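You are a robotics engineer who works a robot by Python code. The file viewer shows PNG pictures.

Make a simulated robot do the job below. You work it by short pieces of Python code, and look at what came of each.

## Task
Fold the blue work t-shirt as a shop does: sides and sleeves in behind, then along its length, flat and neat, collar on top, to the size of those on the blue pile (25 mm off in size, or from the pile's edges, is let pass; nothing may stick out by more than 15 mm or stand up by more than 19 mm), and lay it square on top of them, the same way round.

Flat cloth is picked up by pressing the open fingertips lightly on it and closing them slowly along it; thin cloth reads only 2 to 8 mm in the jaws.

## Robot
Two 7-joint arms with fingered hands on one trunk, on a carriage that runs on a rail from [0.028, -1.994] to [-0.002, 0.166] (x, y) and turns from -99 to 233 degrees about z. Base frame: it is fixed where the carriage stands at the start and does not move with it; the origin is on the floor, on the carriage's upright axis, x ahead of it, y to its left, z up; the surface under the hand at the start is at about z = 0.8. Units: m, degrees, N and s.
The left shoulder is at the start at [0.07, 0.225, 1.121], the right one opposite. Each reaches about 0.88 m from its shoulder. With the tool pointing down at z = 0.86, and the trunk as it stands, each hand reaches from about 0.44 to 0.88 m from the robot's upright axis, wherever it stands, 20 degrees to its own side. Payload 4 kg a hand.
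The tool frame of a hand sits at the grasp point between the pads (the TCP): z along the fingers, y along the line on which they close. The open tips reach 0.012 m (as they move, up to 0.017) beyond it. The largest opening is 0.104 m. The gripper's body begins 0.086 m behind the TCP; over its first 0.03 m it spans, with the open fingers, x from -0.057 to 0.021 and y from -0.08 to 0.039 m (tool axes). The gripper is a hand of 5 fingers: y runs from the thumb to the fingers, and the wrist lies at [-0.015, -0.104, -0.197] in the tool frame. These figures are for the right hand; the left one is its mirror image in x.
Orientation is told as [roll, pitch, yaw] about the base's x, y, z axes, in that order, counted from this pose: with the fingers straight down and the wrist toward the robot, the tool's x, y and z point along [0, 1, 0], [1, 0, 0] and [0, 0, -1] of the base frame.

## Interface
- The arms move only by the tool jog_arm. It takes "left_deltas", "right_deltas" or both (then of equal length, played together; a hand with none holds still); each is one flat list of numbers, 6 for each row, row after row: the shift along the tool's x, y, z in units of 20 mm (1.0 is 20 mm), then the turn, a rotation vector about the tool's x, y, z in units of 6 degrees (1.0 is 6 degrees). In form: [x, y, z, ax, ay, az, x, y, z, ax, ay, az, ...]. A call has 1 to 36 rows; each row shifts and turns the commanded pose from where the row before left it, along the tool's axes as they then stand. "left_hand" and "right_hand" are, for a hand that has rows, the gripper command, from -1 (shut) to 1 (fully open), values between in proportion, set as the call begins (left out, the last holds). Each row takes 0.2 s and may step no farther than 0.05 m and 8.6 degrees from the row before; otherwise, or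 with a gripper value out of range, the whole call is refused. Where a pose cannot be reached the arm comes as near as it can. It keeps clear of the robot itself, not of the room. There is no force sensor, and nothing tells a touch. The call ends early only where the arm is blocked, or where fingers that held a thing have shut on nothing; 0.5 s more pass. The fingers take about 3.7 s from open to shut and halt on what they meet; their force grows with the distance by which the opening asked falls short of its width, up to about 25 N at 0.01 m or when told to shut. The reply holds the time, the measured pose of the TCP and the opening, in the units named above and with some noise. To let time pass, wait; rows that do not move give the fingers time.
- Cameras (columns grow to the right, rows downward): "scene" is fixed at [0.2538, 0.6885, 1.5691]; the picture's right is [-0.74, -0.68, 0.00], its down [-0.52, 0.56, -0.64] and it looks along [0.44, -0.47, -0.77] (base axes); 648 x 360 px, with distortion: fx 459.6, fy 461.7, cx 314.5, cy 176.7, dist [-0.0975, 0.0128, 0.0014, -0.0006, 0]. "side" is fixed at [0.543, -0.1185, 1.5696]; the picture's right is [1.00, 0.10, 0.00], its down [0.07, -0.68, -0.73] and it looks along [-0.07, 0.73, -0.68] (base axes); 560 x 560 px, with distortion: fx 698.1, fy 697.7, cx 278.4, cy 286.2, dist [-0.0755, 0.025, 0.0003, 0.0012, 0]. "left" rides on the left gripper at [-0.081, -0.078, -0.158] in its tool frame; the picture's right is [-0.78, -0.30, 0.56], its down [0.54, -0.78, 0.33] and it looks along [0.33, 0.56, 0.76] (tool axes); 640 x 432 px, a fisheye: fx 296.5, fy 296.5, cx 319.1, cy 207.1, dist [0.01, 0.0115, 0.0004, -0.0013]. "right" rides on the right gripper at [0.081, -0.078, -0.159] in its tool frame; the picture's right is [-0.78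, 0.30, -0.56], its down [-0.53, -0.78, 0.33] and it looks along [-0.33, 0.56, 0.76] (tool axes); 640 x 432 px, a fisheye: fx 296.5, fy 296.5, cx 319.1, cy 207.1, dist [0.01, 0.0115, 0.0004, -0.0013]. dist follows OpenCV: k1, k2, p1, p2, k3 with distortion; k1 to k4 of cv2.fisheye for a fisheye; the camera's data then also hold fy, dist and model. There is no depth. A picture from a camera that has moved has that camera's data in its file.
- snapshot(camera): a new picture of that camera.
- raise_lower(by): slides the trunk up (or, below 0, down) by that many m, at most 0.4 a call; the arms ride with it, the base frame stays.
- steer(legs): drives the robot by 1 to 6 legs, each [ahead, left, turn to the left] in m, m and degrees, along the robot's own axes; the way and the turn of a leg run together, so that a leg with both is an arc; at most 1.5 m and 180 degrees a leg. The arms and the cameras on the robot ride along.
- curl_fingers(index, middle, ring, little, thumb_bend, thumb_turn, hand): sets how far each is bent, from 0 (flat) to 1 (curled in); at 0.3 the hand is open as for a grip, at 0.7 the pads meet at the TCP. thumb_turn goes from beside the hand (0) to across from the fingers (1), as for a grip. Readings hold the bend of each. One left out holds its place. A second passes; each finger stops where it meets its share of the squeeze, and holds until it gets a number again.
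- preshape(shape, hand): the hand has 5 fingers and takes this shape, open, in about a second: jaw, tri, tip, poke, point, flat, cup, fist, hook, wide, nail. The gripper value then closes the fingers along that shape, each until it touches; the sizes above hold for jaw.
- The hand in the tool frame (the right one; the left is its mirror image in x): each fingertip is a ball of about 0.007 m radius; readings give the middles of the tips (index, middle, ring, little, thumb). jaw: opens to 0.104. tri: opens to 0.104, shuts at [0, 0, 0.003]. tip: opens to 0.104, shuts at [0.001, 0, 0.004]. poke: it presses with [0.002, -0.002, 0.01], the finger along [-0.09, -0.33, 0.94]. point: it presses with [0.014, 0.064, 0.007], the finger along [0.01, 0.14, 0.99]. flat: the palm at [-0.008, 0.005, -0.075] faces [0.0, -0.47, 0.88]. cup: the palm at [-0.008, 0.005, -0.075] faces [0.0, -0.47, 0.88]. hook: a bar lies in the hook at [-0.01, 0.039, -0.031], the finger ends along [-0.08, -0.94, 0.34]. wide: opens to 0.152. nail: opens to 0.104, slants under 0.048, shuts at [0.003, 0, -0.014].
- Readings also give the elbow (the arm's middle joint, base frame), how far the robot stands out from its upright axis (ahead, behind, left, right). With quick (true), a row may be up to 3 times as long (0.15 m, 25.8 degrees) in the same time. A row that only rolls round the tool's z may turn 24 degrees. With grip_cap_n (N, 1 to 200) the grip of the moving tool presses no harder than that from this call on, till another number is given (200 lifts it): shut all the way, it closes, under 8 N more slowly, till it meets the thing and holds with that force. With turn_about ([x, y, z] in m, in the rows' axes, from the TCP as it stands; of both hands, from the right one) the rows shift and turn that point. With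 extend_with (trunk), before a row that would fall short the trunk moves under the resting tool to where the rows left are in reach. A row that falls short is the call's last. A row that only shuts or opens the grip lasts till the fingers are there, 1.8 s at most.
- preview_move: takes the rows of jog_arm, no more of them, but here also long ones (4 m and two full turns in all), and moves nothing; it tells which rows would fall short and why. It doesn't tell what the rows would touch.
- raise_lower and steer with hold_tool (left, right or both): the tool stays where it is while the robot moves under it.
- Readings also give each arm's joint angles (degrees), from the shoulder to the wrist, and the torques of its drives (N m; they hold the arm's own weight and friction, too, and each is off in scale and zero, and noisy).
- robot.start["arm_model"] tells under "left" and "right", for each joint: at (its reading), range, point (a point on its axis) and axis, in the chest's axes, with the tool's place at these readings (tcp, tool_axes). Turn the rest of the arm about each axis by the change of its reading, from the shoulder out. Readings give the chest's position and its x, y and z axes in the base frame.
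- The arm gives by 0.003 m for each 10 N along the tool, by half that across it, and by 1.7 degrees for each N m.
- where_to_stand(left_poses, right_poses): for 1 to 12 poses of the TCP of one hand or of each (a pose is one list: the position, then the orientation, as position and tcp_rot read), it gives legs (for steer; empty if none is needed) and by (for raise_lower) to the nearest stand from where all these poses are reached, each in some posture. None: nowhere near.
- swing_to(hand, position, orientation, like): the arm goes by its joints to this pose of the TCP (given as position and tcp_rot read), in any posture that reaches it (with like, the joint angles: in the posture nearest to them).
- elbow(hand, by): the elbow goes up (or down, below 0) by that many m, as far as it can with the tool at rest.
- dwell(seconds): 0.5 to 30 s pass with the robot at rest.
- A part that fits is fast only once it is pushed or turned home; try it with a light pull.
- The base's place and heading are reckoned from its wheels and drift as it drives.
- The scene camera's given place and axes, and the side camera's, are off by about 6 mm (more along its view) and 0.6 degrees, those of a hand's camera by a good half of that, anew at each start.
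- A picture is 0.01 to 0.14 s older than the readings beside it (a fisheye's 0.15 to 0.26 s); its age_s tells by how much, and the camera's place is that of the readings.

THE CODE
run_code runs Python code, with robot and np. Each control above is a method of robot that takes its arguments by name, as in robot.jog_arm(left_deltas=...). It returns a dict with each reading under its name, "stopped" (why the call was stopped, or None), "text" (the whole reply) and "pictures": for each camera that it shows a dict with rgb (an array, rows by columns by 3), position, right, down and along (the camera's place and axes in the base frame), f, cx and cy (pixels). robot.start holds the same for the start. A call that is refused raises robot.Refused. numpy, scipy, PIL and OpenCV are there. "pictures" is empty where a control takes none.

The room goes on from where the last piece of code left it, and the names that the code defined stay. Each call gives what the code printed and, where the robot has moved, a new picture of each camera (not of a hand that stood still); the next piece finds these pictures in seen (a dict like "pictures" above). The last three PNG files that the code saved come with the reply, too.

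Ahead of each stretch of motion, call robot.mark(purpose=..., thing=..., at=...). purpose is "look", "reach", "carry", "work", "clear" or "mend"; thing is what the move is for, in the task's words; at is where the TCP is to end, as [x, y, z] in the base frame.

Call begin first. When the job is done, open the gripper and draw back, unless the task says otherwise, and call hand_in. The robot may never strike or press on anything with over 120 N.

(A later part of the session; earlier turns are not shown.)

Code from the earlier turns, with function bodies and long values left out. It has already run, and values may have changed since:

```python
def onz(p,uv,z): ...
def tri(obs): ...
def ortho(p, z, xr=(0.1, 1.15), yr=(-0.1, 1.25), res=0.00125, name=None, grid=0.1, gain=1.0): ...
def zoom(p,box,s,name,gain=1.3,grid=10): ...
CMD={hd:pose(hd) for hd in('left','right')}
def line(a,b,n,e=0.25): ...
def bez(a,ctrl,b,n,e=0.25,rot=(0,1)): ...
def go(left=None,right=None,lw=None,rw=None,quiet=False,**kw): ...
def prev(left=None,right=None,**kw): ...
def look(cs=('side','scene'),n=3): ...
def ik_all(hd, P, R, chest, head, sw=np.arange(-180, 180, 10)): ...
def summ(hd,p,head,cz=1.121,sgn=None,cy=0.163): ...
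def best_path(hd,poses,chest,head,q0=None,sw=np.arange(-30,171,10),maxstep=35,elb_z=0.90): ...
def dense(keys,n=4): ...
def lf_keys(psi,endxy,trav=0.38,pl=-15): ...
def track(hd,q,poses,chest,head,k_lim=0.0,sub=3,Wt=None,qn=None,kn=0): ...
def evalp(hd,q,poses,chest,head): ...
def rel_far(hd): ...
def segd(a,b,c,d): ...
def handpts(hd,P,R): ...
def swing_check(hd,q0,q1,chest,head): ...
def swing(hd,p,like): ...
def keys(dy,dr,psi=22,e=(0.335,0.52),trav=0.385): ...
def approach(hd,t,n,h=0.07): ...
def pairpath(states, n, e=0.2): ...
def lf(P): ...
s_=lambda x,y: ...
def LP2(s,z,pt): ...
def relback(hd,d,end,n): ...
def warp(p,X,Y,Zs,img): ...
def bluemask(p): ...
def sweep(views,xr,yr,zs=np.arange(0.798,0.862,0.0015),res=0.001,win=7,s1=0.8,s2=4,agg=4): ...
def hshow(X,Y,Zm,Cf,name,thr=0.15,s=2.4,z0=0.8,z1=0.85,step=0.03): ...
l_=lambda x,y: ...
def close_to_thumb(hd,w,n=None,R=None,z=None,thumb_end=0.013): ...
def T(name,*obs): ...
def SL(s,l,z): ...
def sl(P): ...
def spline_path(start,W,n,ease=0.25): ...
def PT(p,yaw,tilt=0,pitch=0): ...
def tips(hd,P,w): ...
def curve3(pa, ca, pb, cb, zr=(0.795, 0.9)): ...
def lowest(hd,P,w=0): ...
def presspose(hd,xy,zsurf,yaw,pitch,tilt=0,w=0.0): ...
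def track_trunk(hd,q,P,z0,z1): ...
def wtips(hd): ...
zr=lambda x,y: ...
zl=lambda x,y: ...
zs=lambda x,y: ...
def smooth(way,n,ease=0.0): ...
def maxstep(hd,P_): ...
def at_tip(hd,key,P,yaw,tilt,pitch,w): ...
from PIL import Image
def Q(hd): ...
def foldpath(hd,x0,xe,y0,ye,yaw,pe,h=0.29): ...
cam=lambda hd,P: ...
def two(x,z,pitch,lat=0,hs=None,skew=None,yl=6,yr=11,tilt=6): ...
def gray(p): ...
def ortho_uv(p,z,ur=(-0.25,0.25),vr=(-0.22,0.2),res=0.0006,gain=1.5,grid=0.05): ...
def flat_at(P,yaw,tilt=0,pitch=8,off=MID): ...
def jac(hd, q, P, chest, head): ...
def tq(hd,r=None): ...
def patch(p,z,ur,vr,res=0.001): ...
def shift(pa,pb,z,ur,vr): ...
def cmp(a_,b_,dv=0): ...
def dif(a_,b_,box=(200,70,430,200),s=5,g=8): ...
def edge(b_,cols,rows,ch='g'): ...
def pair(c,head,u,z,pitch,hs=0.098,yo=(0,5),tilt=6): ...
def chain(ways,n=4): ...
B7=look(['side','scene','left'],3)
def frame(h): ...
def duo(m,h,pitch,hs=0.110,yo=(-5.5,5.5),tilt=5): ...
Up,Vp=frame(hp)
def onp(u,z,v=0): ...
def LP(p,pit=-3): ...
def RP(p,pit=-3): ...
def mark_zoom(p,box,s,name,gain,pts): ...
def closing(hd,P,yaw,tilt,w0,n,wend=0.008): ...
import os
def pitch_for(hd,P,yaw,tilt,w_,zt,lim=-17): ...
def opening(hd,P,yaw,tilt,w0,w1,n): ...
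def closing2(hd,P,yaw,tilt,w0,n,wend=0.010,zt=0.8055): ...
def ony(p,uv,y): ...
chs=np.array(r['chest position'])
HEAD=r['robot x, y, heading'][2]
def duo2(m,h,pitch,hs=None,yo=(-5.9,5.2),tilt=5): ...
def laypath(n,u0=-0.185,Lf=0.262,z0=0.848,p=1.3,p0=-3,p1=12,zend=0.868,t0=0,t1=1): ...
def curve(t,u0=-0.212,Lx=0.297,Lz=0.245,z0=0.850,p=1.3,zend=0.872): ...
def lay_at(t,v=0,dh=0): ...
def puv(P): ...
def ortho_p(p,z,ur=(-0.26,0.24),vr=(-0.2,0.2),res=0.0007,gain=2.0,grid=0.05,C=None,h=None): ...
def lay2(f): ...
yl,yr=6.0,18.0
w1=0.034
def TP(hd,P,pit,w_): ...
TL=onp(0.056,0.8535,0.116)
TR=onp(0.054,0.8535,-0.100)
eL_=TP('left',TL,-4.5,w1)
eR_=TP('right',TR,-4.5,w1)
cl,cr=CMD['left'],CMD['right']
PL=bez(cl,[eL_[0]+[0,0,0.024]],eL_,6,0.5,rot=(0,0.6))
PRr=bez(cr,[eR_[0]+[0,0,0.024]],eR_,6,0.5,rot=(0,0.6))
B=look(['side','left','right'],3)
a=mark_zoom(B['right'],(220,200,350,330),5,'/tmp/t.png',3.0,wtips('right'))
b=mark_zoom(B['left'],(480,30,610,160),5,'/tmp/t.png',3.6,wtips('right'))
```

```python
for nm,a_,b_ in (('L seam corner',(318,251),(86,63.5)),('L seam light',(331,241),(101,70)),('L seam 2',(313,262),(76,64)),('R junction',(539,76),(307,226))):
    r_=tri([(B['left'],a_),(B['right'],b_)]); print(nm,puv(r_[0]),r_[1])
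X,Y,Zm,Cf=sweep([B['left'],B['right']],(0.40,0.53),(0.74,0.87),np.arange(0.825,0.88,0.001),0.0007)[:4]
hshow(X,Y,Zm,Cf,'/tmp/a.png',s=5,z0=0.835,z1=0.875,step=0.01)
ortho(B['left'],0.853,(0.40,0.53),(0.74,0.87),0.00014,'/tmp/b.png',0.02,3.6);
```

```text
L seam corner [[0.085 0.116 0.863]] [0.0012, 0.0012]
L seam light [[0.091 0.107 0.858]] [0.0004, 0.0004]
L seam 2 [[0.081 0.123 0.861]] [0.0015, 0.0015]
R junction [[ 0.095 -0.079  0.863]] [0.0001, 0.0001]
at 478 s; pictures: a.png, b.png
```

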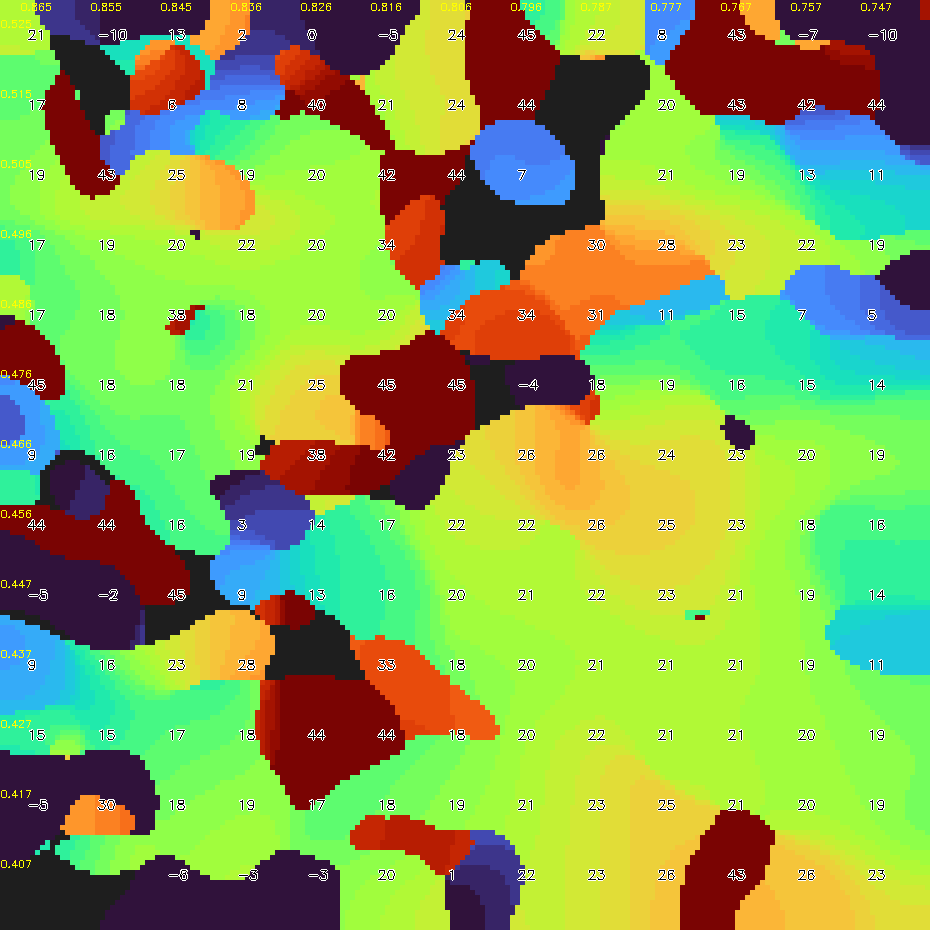

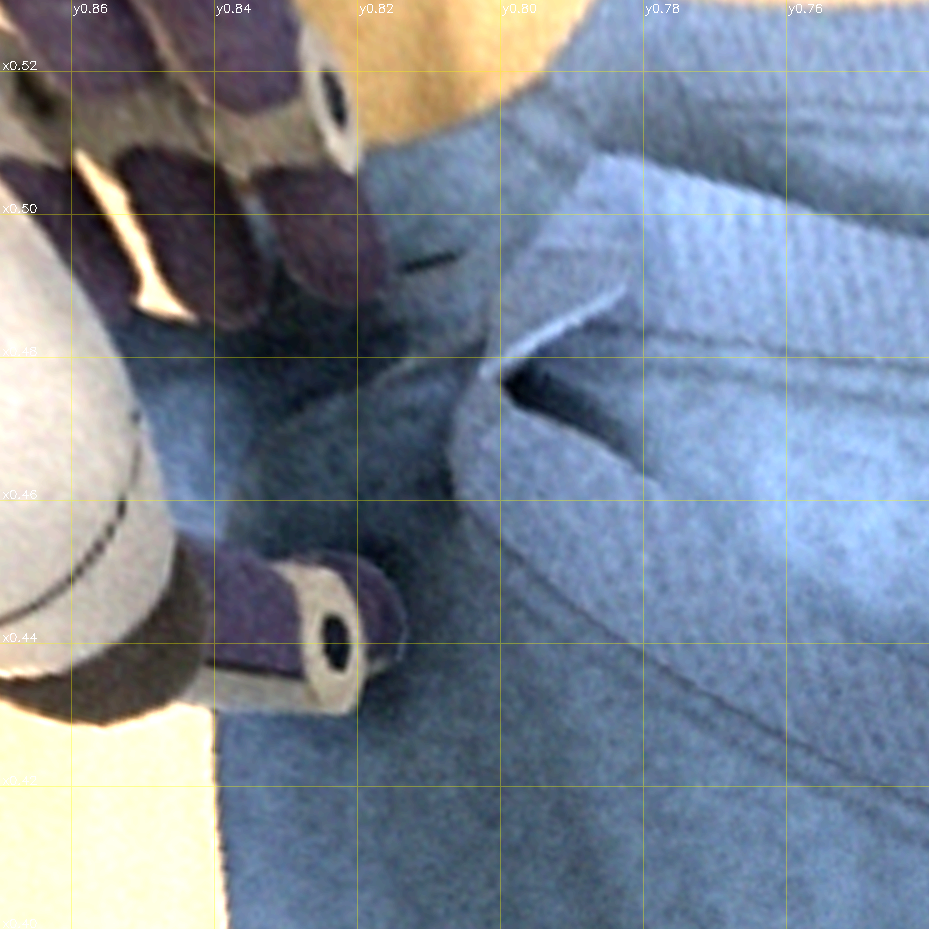

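```python
n=10
PL=[];PRr=[]
for i in range(n):
    w_=max(w1-0.0056*(i+1),0.002); f=(w1-w_)/(w1-0.002)
    PL.append(TP('left',TL,-1.0-2*f if i else -2,w_)); PRr.append(TP('right',TR,-4.5-3*f,w_))
print(maxstep('left',PL),prev(PL,PRr)[:200])
robot.mark(purpose='work',thing='blue work t-shirt',at=[float(x) for x in PL[-1][0]])
go(left=PL,right=PRr,lw=0,rw=0)
print(puv(wtips('left')),puv(wtips('right')))
cl,cr=CMD['left'],CMD['right']
PL=line(cl,(cl[0]+0.004*Up+[0,0,0.016],cl[1]),4,0.5); PRr=line(cr,(cr[0]+0.004*Up+[0,0,0.016],cr[1]),4,0.5)
go(left=PL,right=PRr)
B=look(['side','left','right'],4)
zoom(B['left'],(260,0,640,340),2.9,'/tmp/b.png',3.0)
zoom(B['right'],(0,0,380,340),2.9,'/tmp/c.png',2.5)
zoom(B['side'],(220,170,380,370),5,'/tmp/a.png',2.4)
```

```text
(np.float64(0.002879236009777624), np.float64(2.5000000000000018)) every row is in reach
t 480.6 stopped None base [0.0027, 0.1631, 30.6] chest [-0.0033, 0.1622, 1.1993]
  left [0.4479 0.8183 0.8599] [-3.6, -3.3, 6.3] err mm [-0.4  0.7  2.9] w 0.0 elbow [0.044, 0.705, 1.112] q [69.7, 42.8, -78.4, 53.6, 97.7, -41.9, -22.6]
  right [0.4851 0.6061 0.8596] [3.5, -7.4, 18.1] err mm [-0.6 -0.5  1.8] w 0.0 elbow [0.409, 0.227, 1.094] q [71.8, -8.4, -92.4, 59.5, 29.1, -75.5, 92.7]
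[[0.07  0.109 0.855]
 [0.069 0.123 0.856]
 [0.068 0.143 0.858]
 [0.069 0.16  0.869]
 [0.057 0.115 0.856]] [[ 0.068 -0.091  0.856]
 [ 0.068 -0.109  0.854]
 [ 0.067 -0.126  0.857]
 [ 0.07  -0.143  0.869]
 [ 0.056 -0.1    0.855]]
t 481.8 stopped None base [0.0027, 0.1631, 30.6] chest [-0.0027, 0.163, 1.1992]
  left [0.4515 0.8197 0.8731] [-3.7, -3.0, 6.2] err mm [-0.7  1.4  0.1] w 0.0 elbow [0.046, 0.706, 1.118] q [71.0, 42.7, -78.2, 53.7, 97.1, -43.6, -21.8]
  right [0.4883 0.608  0.8737] [3.4, -7.2, 18.2] err mm [-1.4  0.7 -0.1] w 0.0 elbow [0.412, 0.227, 1.101] q [72.9, -8.1, -91.2, 60.1, 30.0, -76.5, 91.5]
at 482 s; pictures: scene, right, left, side, b.png, c.png, a.png
```

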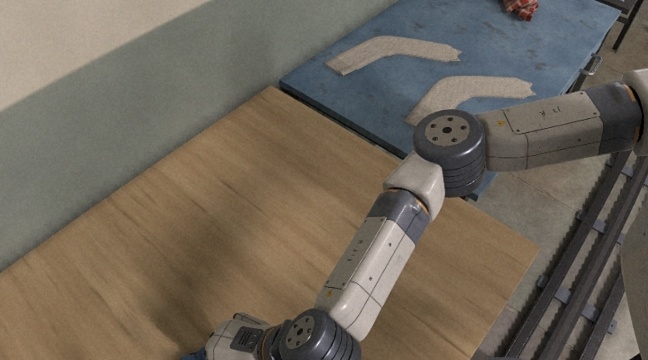

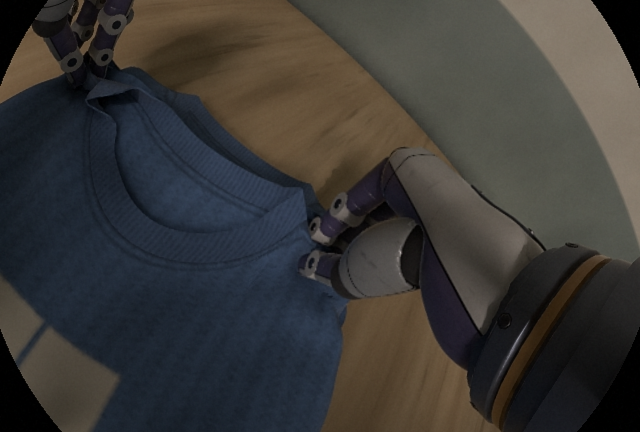

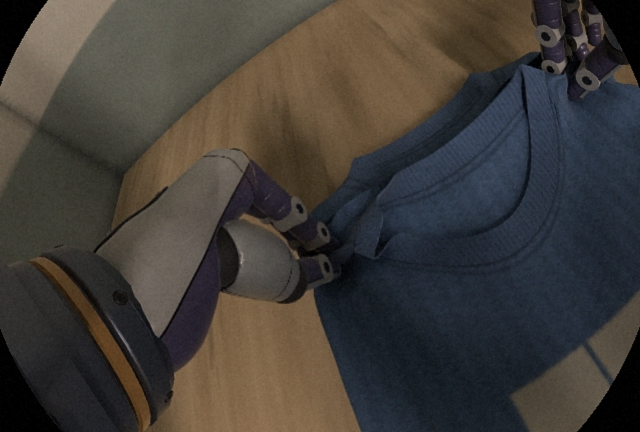

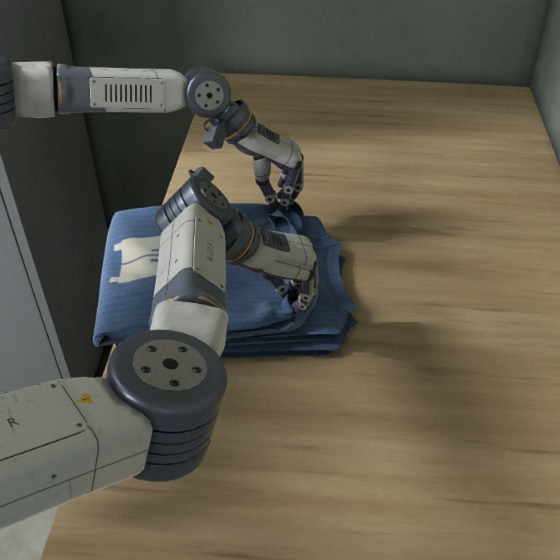

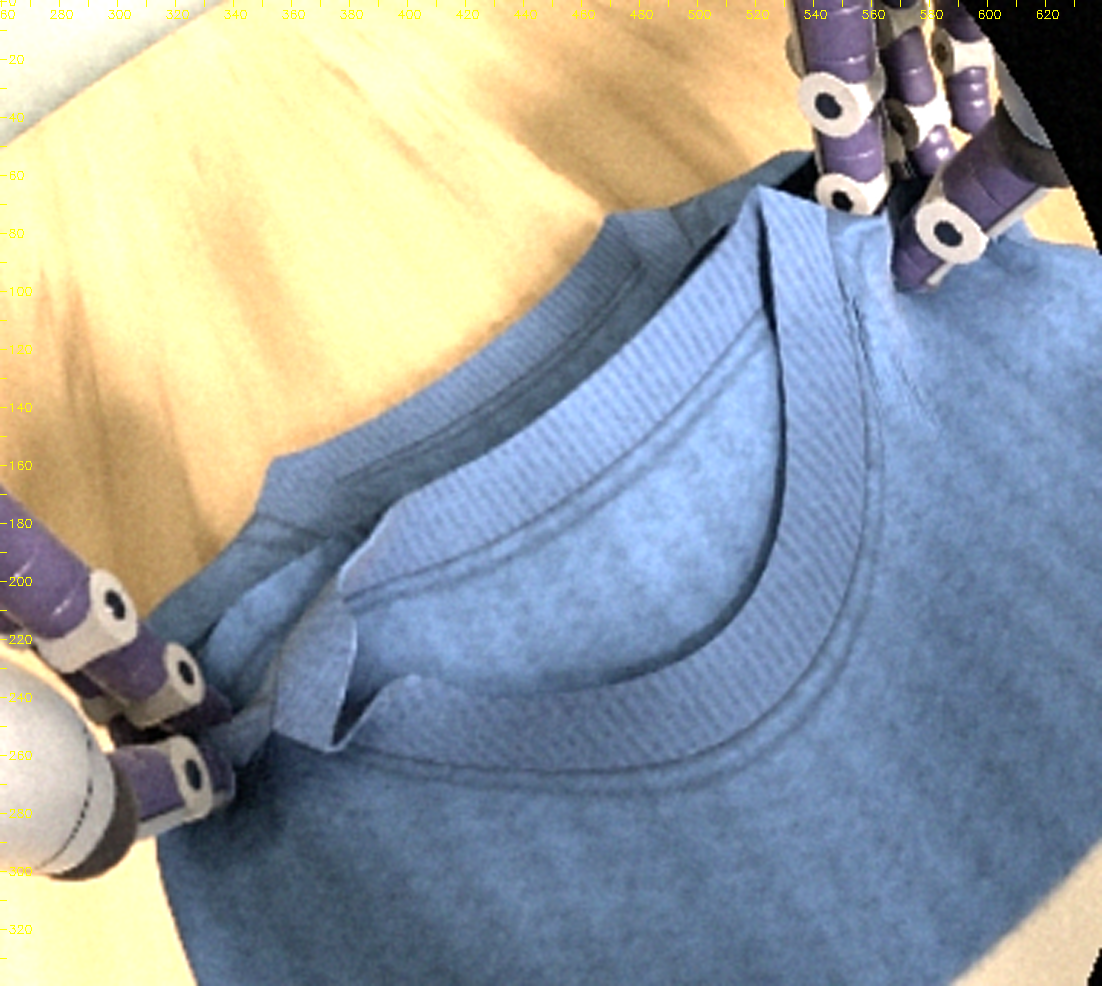

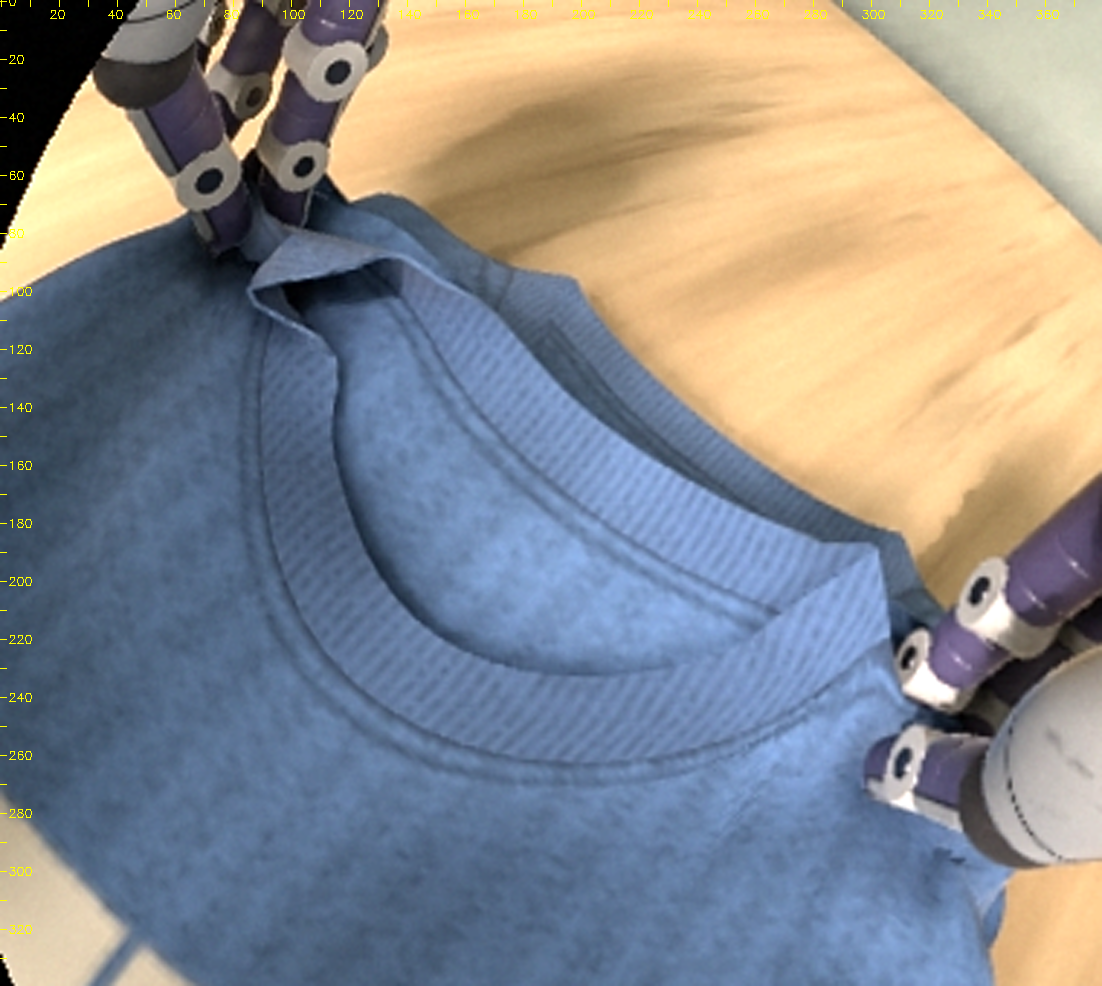

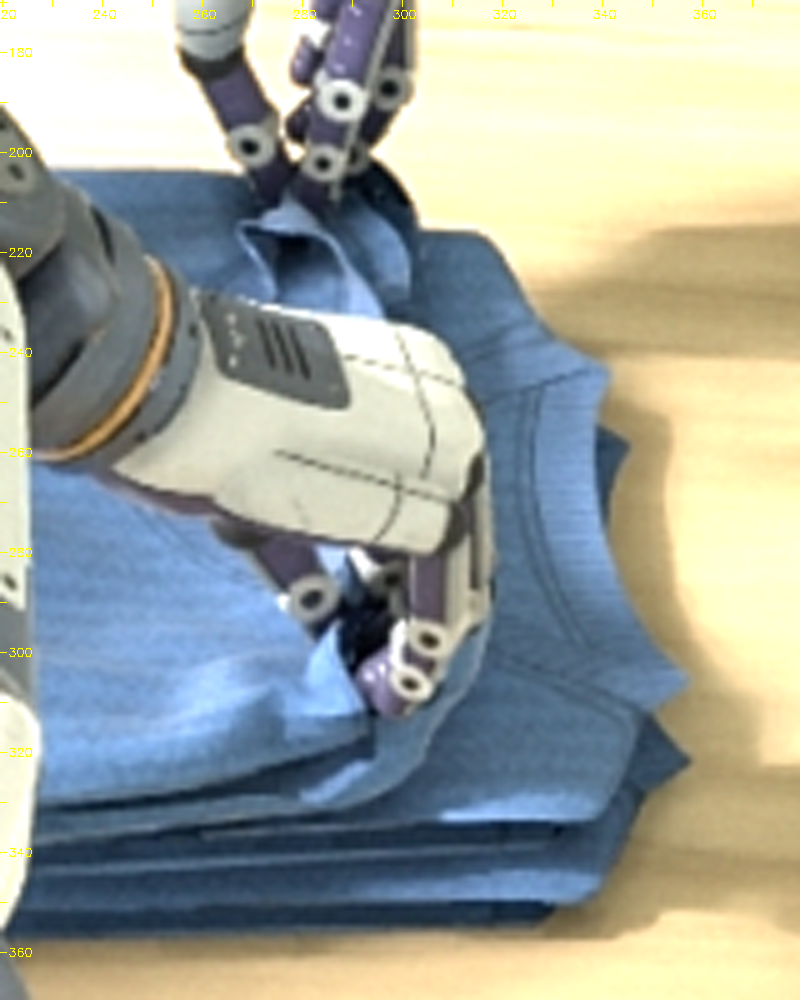

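```python
Bs0=B
cl,cr=CMD['left'],CMD['right']
eL_=PT(cl[0]+0.030*Up,yl,-3.5,-4); eR_=PT(cr[0]+0.030*Up,yr,3.5,-5)
PL=line(cl,eL_,8,0.7); PRr=line(cr,eR_,8,0.7)
print(prev(PL,PRr)[:200])
robot.mark(purpose='work',thing='blue work t-shirt',at=[float(x) for x in PL[-1][0]])
go(left=PL,right=PRr)
B=look(['side','left','right'],4)
Image.fromarray(np.hstack([ortho_p(b_['side'],0.86,ur=(-0.24,0.2),gain=1.5) for b_ in (Bs0,B)])).save('/tmp/a.png')
Image.fromarray(np.vstack([ortho_p(B[k],0.853,ur=(-0.06,0.2),vr=(-0.19,0.19),res=0.0005,gain=g,grid=0.02) for k,g in (('left',3.0),('right',2.5))])).save('/tmp/b.png')
```

```text
every row is in reach
t 484.0 stopped None base [0.0027, 0.1631, 30.6] chest [-0.0028, 0.1629, 1.1993]
  left [0.4799 0.8251 0.8733] [-3.6, -4.1, 6.3] err mm [-1.8  1.2  0.3] w 0.0 elbow [0.08, 0.691, 1.114] q [71.5, 36.4, -75.9, 43.8, 98.7, -44.4, -27.2]
  right [0.5182 0.6132 0.8741] [3.6, -4.9, 18.0] err mm [-0.9  0.3  0.3] w 0.0 elbow [0.408, 0.232, 1.104] q [73.3, -9.2, -88.8, 52.1, 32.9, -71.9, 85.4]
at 484 s; pictures: scene, right, left, side, a.png, b.png
```

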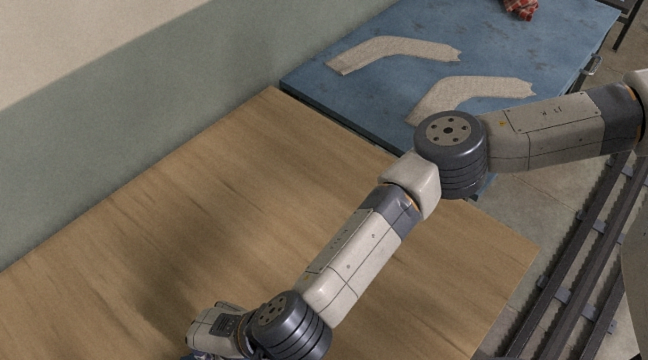

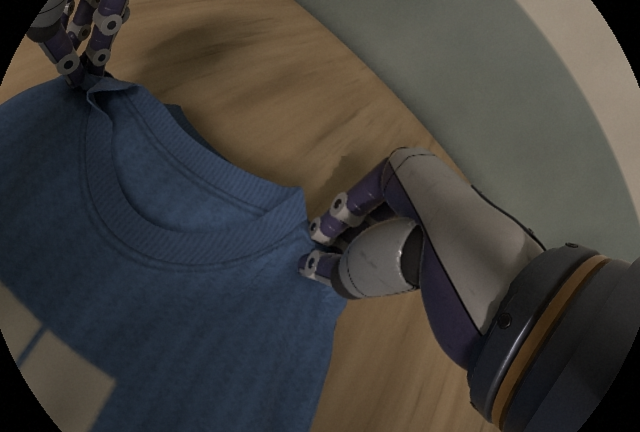

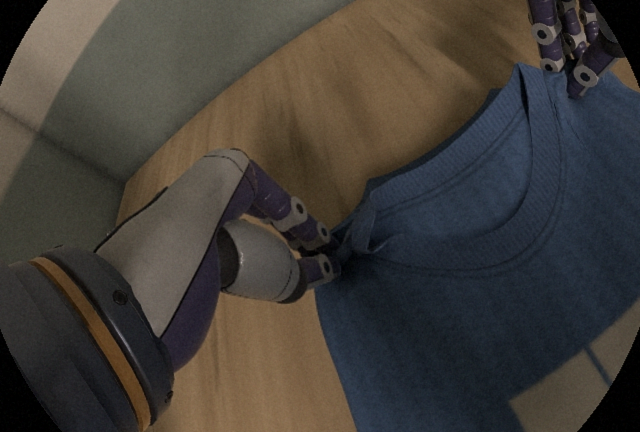

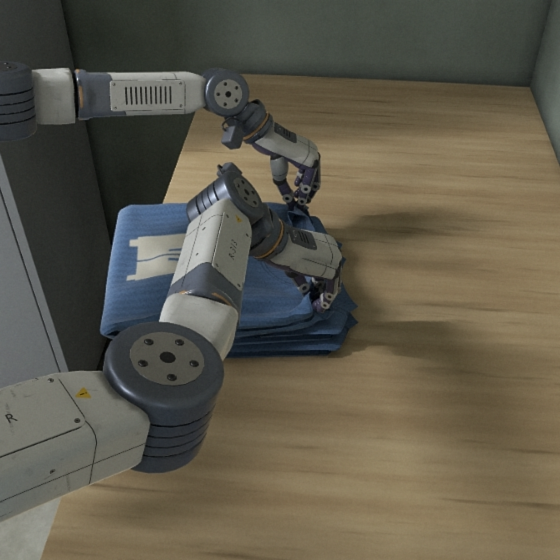

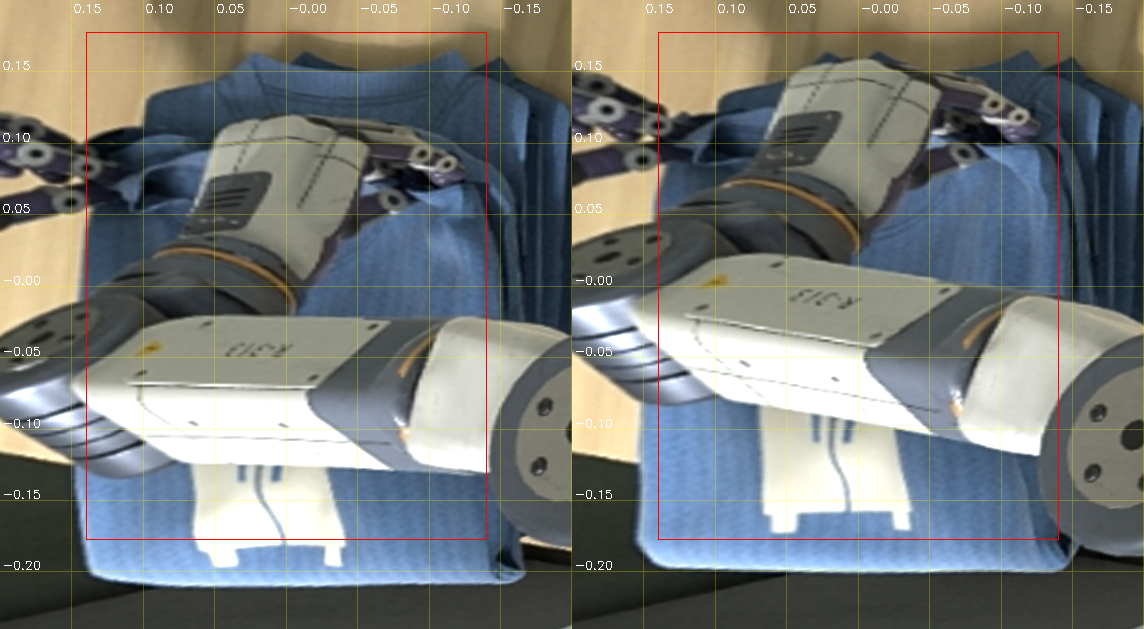

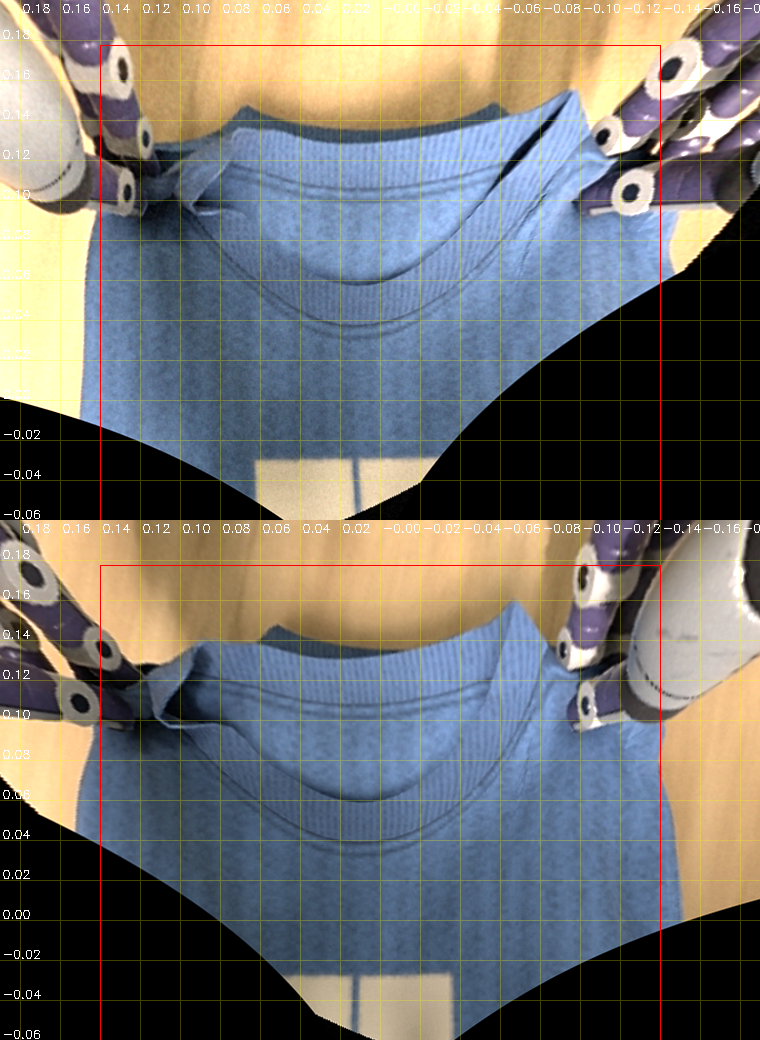

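```python
for nm,a_,b_ in (('print top mid',(586,343),(45,325)),('print top L',(512,399),(0,283))):
    r_=tri([(B['left'],a_),(B['right'],b_)]); print(nm,puv(r_[0]),r_[1])
print('pile print top',puv(onz(Bs0['side'],(245.5,273.5),0.826)), 'neck', puv(onz(B7['side'],(0,0),0.826))[:0])
cl,cr=CMD['left'],CMD['right']
for pit in (-4,-8,-12):
    eL_=PT(cl[0]+0.038*Up-0.003*Vp-[0,0,0.006],yl,-3.5,pit); eR_=PT(cr[0]+0.038*Up-0.003*Vp-[0,0,0.006],yr,3.5,pit)
    a=evalp('left',Q('left'),line(cl,eL_,6),chs,HEAD); b=evalp('right',Q('right'),line(cr,eR_,6),chs,HEAD)
    print(pit,round(a[1],4),a[2][-1].round(),round(b[1],4),b[2][-1].round(),prev(line(cl,eL_,6),line(cr,eR_,6))[:60])
```

```text
print top mid [[-0.027  0.012  0.855]] [0.0003, 0.0003]
print top L [[-0.034  0.061  0.827]] [0.0013, 0.0013]
pile print top [[0.009 0.002 0.826]] neck []
-4 0.0 [ 74.  23. -72.  19. 103. -48. -42.] 0.0 [ 74. -12. -87.  40.  36. -65.  78.] every row is in reach
-8 0.0 [ 71.  27. -71.  28. 104. -43. -39.] 0.0 [ 73. -11. -90.  44.  31. -65.  83.] every row is in reach
-12 0.0 [ 69.  31. -69.  34. 105. -39. -40.] 0.0 [ 73. -10. -92.  47.  27. -66.  88.] every row is in reach
at 484 s; pictures: scene, side
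```

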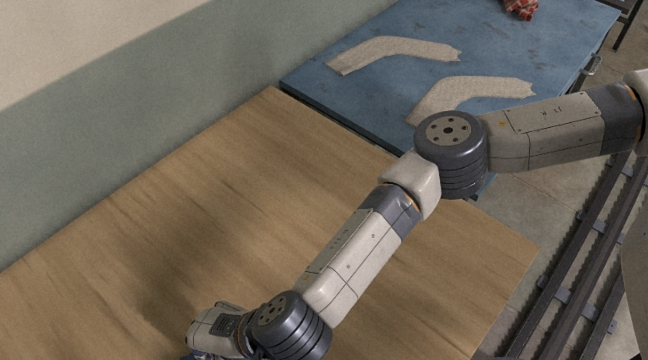

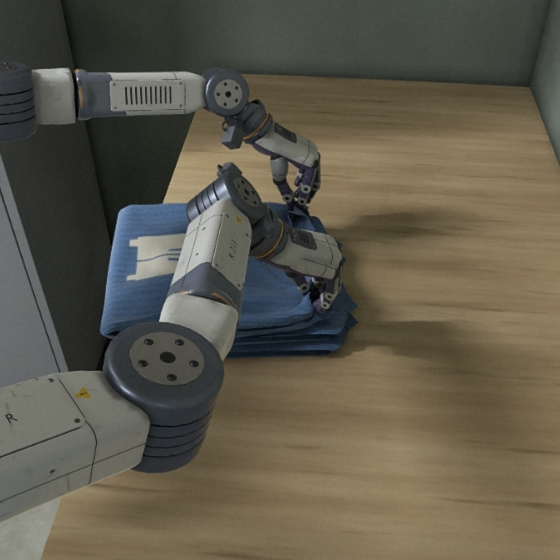

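```python
eL_=PT(cl[0]+0.038*Up-0.003*Vp-[0,0,0.008],yl,-3.5,-8); eR_=PT(cr[0]+0.037*Up-0.004*Vp-[0,0,0.008],yr,3.5,-7)
PL=bez(cl,[eL_[0]+[0,0,0.008]-0.008*Up],eL_,10,0.7); PRr=bez(cr,[eR_[0]+[0,0,0.008]-0.008*Up],eR_,10,0.7)
print(prev(PL,PRr)[:200])
Bs0=B
robot.mark(purpose='work',thing='blue work t-shirt',at=[float(x) for x in PL[-1][0]])
go(left=PL,right=PRr)
print(puv(wtips('left')),puv(wtips('right')))
B=look(['side','left','right'],4)
Image.fromarray(np.hstack([ortho_p(B['side'],z,ur=(-0.24,0.2),gain=1.5) for z in (0.85,0.865)])).save('/tmp/a.png')
Image.fromarray(np.vstack([ortho_p(B[k],0.855,ur=(-0.04,0.22),vr=(-0.19,0.19),res=0.0005,gain=g,grid=0.02) for k,g in (('left',3.0),('right',2.5))])).save('/tmp/b.png')
```

```text
every row is in reach
t 486.6 stopped None base [0.0028, 0.1631, 30.6] chest [-0.003, 0.1626, 1.1993]
  left [0.5179 0.8292 0.8659] [-3.5, -8.2, 6.2] err mm [-1.7  1.2  0.9] w 0.0 elbow [0.126, 0.663, 1.105] q [71.0, 27.2, -70.1, 28.2, 102.8, -43.0, -39.5]
  right [0.5548 0.6163 0.8663] [3.4, -6.9, 18.1] err mm [-1.4  0.5  0.5] w 0.0 elbow [0.402, 0.238, 1.103] q [72.9, -10.6, -88.5, 43.8, 31.7, -65.8, 82.0]
[[0.142 0.106 0.862]
 [0.141 0.12  0.861]
 [0.139 0.141 0.864]
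 [0.139 0.158 0.875]
 [0.128 0.113 0.861]] [[ 0.138 -0.094  0.862]
 [ 0.138 -0.113  0.862]
 [ 0.137 -0.129  0.864]
 [ 0.14  -0.145  0.875]
 [ 0.127 -0.103  0.862]]
at 490 s; pictures: scene, right, left, side, a.png, b.png
```

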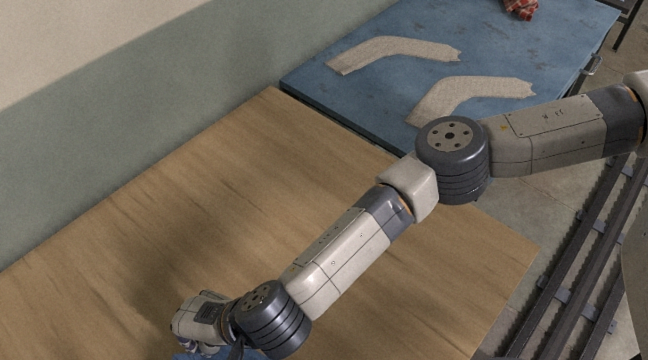

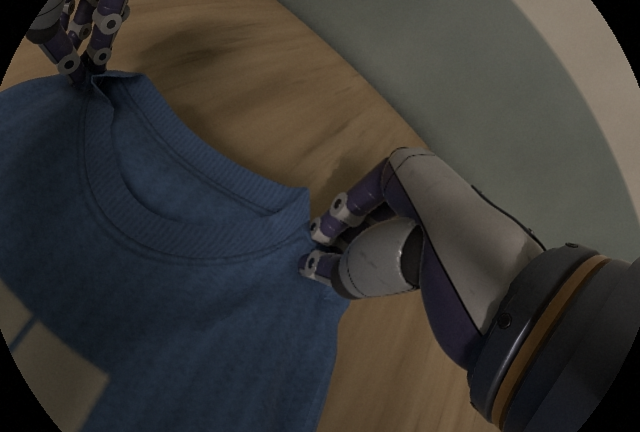

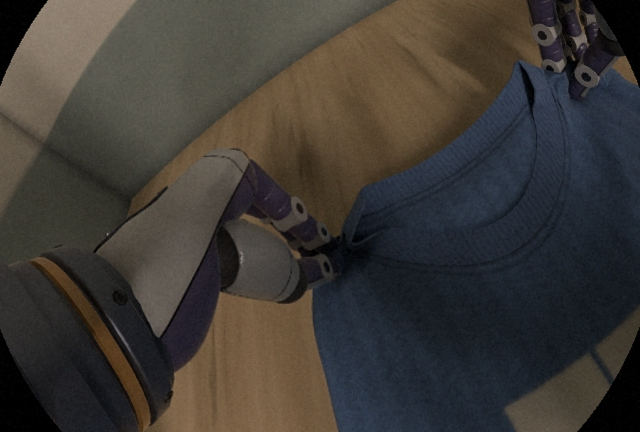

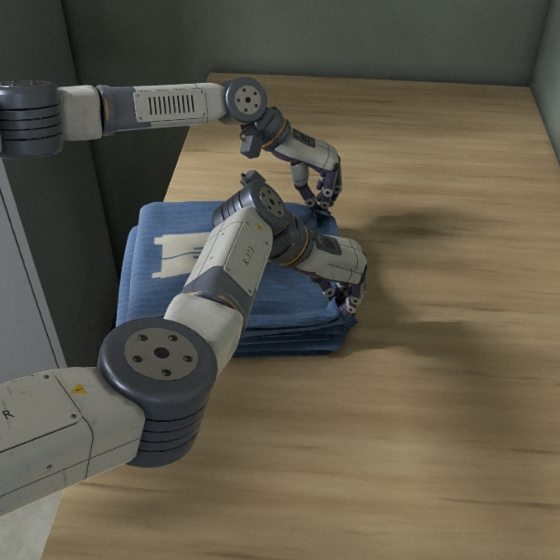

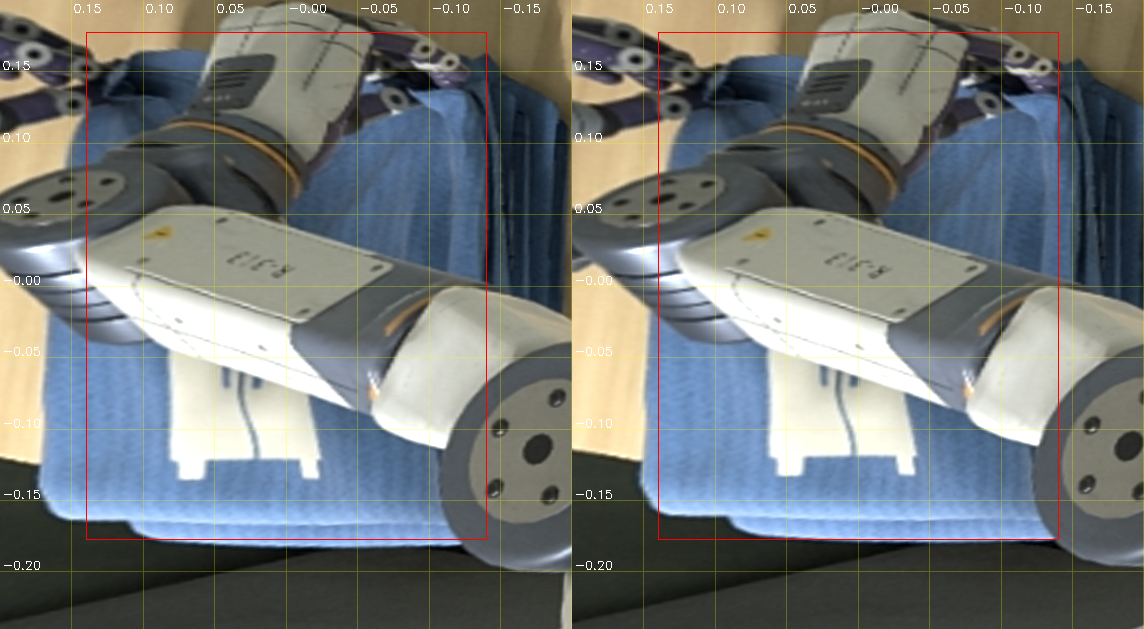

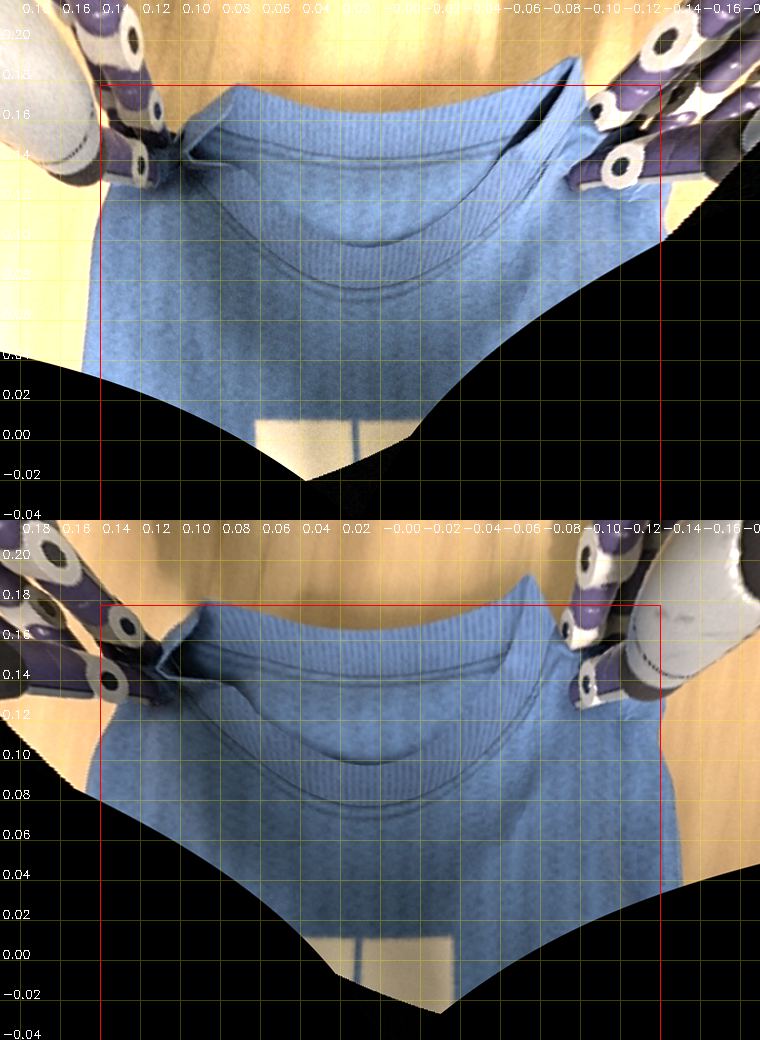

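```python
tl,tr=wtips('left')[4],wtips('right')[4]
w1=0.032; n=9
cl,cr=CMD['left'],CMD['right']
TL=np.array(tips('left',cl,0.0)['thumb']); TR=np.array(tips('right',cr,0.0)['thumb'])
PL=[];PRr=[]
for i in range(n):
    f=min(1,(i+1)*0.0056/w1)
    PL.append(TP('left',TL-[0,0,0.002*f],-8-6*f,w1*f)); PRr.append(TP('right',TR-[0,0,0.002*f],-7-6*f,w1*f))
print(prev(PL,PRr)[:100])
robot.mark(purpose='clear',thing='blue work t-shirt',at=[float(x) for x in PL[-1][0]])
go(left=PL,right=PRr,lw=w1,rw=w1)
print(puv(wtips('left')),puv(wtips('right')))
B=look(['left','right'],3)
zoom(B['left'],(260,0,640,340),2.9,'/tmp/b.png',3.0)
zoom(B['right'],(0,0,380,340),2.9,'/tmp/c.png',2.5)
```

```text
every row is in reach
t 492.0 stopped None base [0.0027, 0.1631, 30.6] chest [-0.0027, 0.1629, 1.1993]
  left [0.5332 0.8304 0.8678] [-3.4, -13.9, 6.1] err mm [-1.4  0.9  0. ] w 0.0326 elbow [0.126, 0.659, 1.095] q [69.1, 26.5, -65.7, 27.5, 105.7, -39.0, -45.7]
  right [0.5699 0.6207 0.868 ] [3.4, -13.1, 18.0] err mm [-0.7  0.3 -0.2] w 0.0323 elbow [0.401, 0.238, 1.1] q [72.5, -10.8, -91.0, 43.5, 25.5, -63.9, 86.5]
[[0.175 0.104 0.871]
 [0.176 0.121 0.868]
 [0.177 0.137 0.872]
 [0.179 0.153 0.884]
 [0.129 0.114 0.859]] [[ 0.171 -0.092  0.869]
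 [ 0.173 -0.109  0.869]
 [ 0.175 -0.124  0.872]
 [ 0.176 -0.142  0.884]
 [ 0.126 -0.103  0.86 ]]
at 492 s; pictures: scene, right, left, side, b.png, c.png
```

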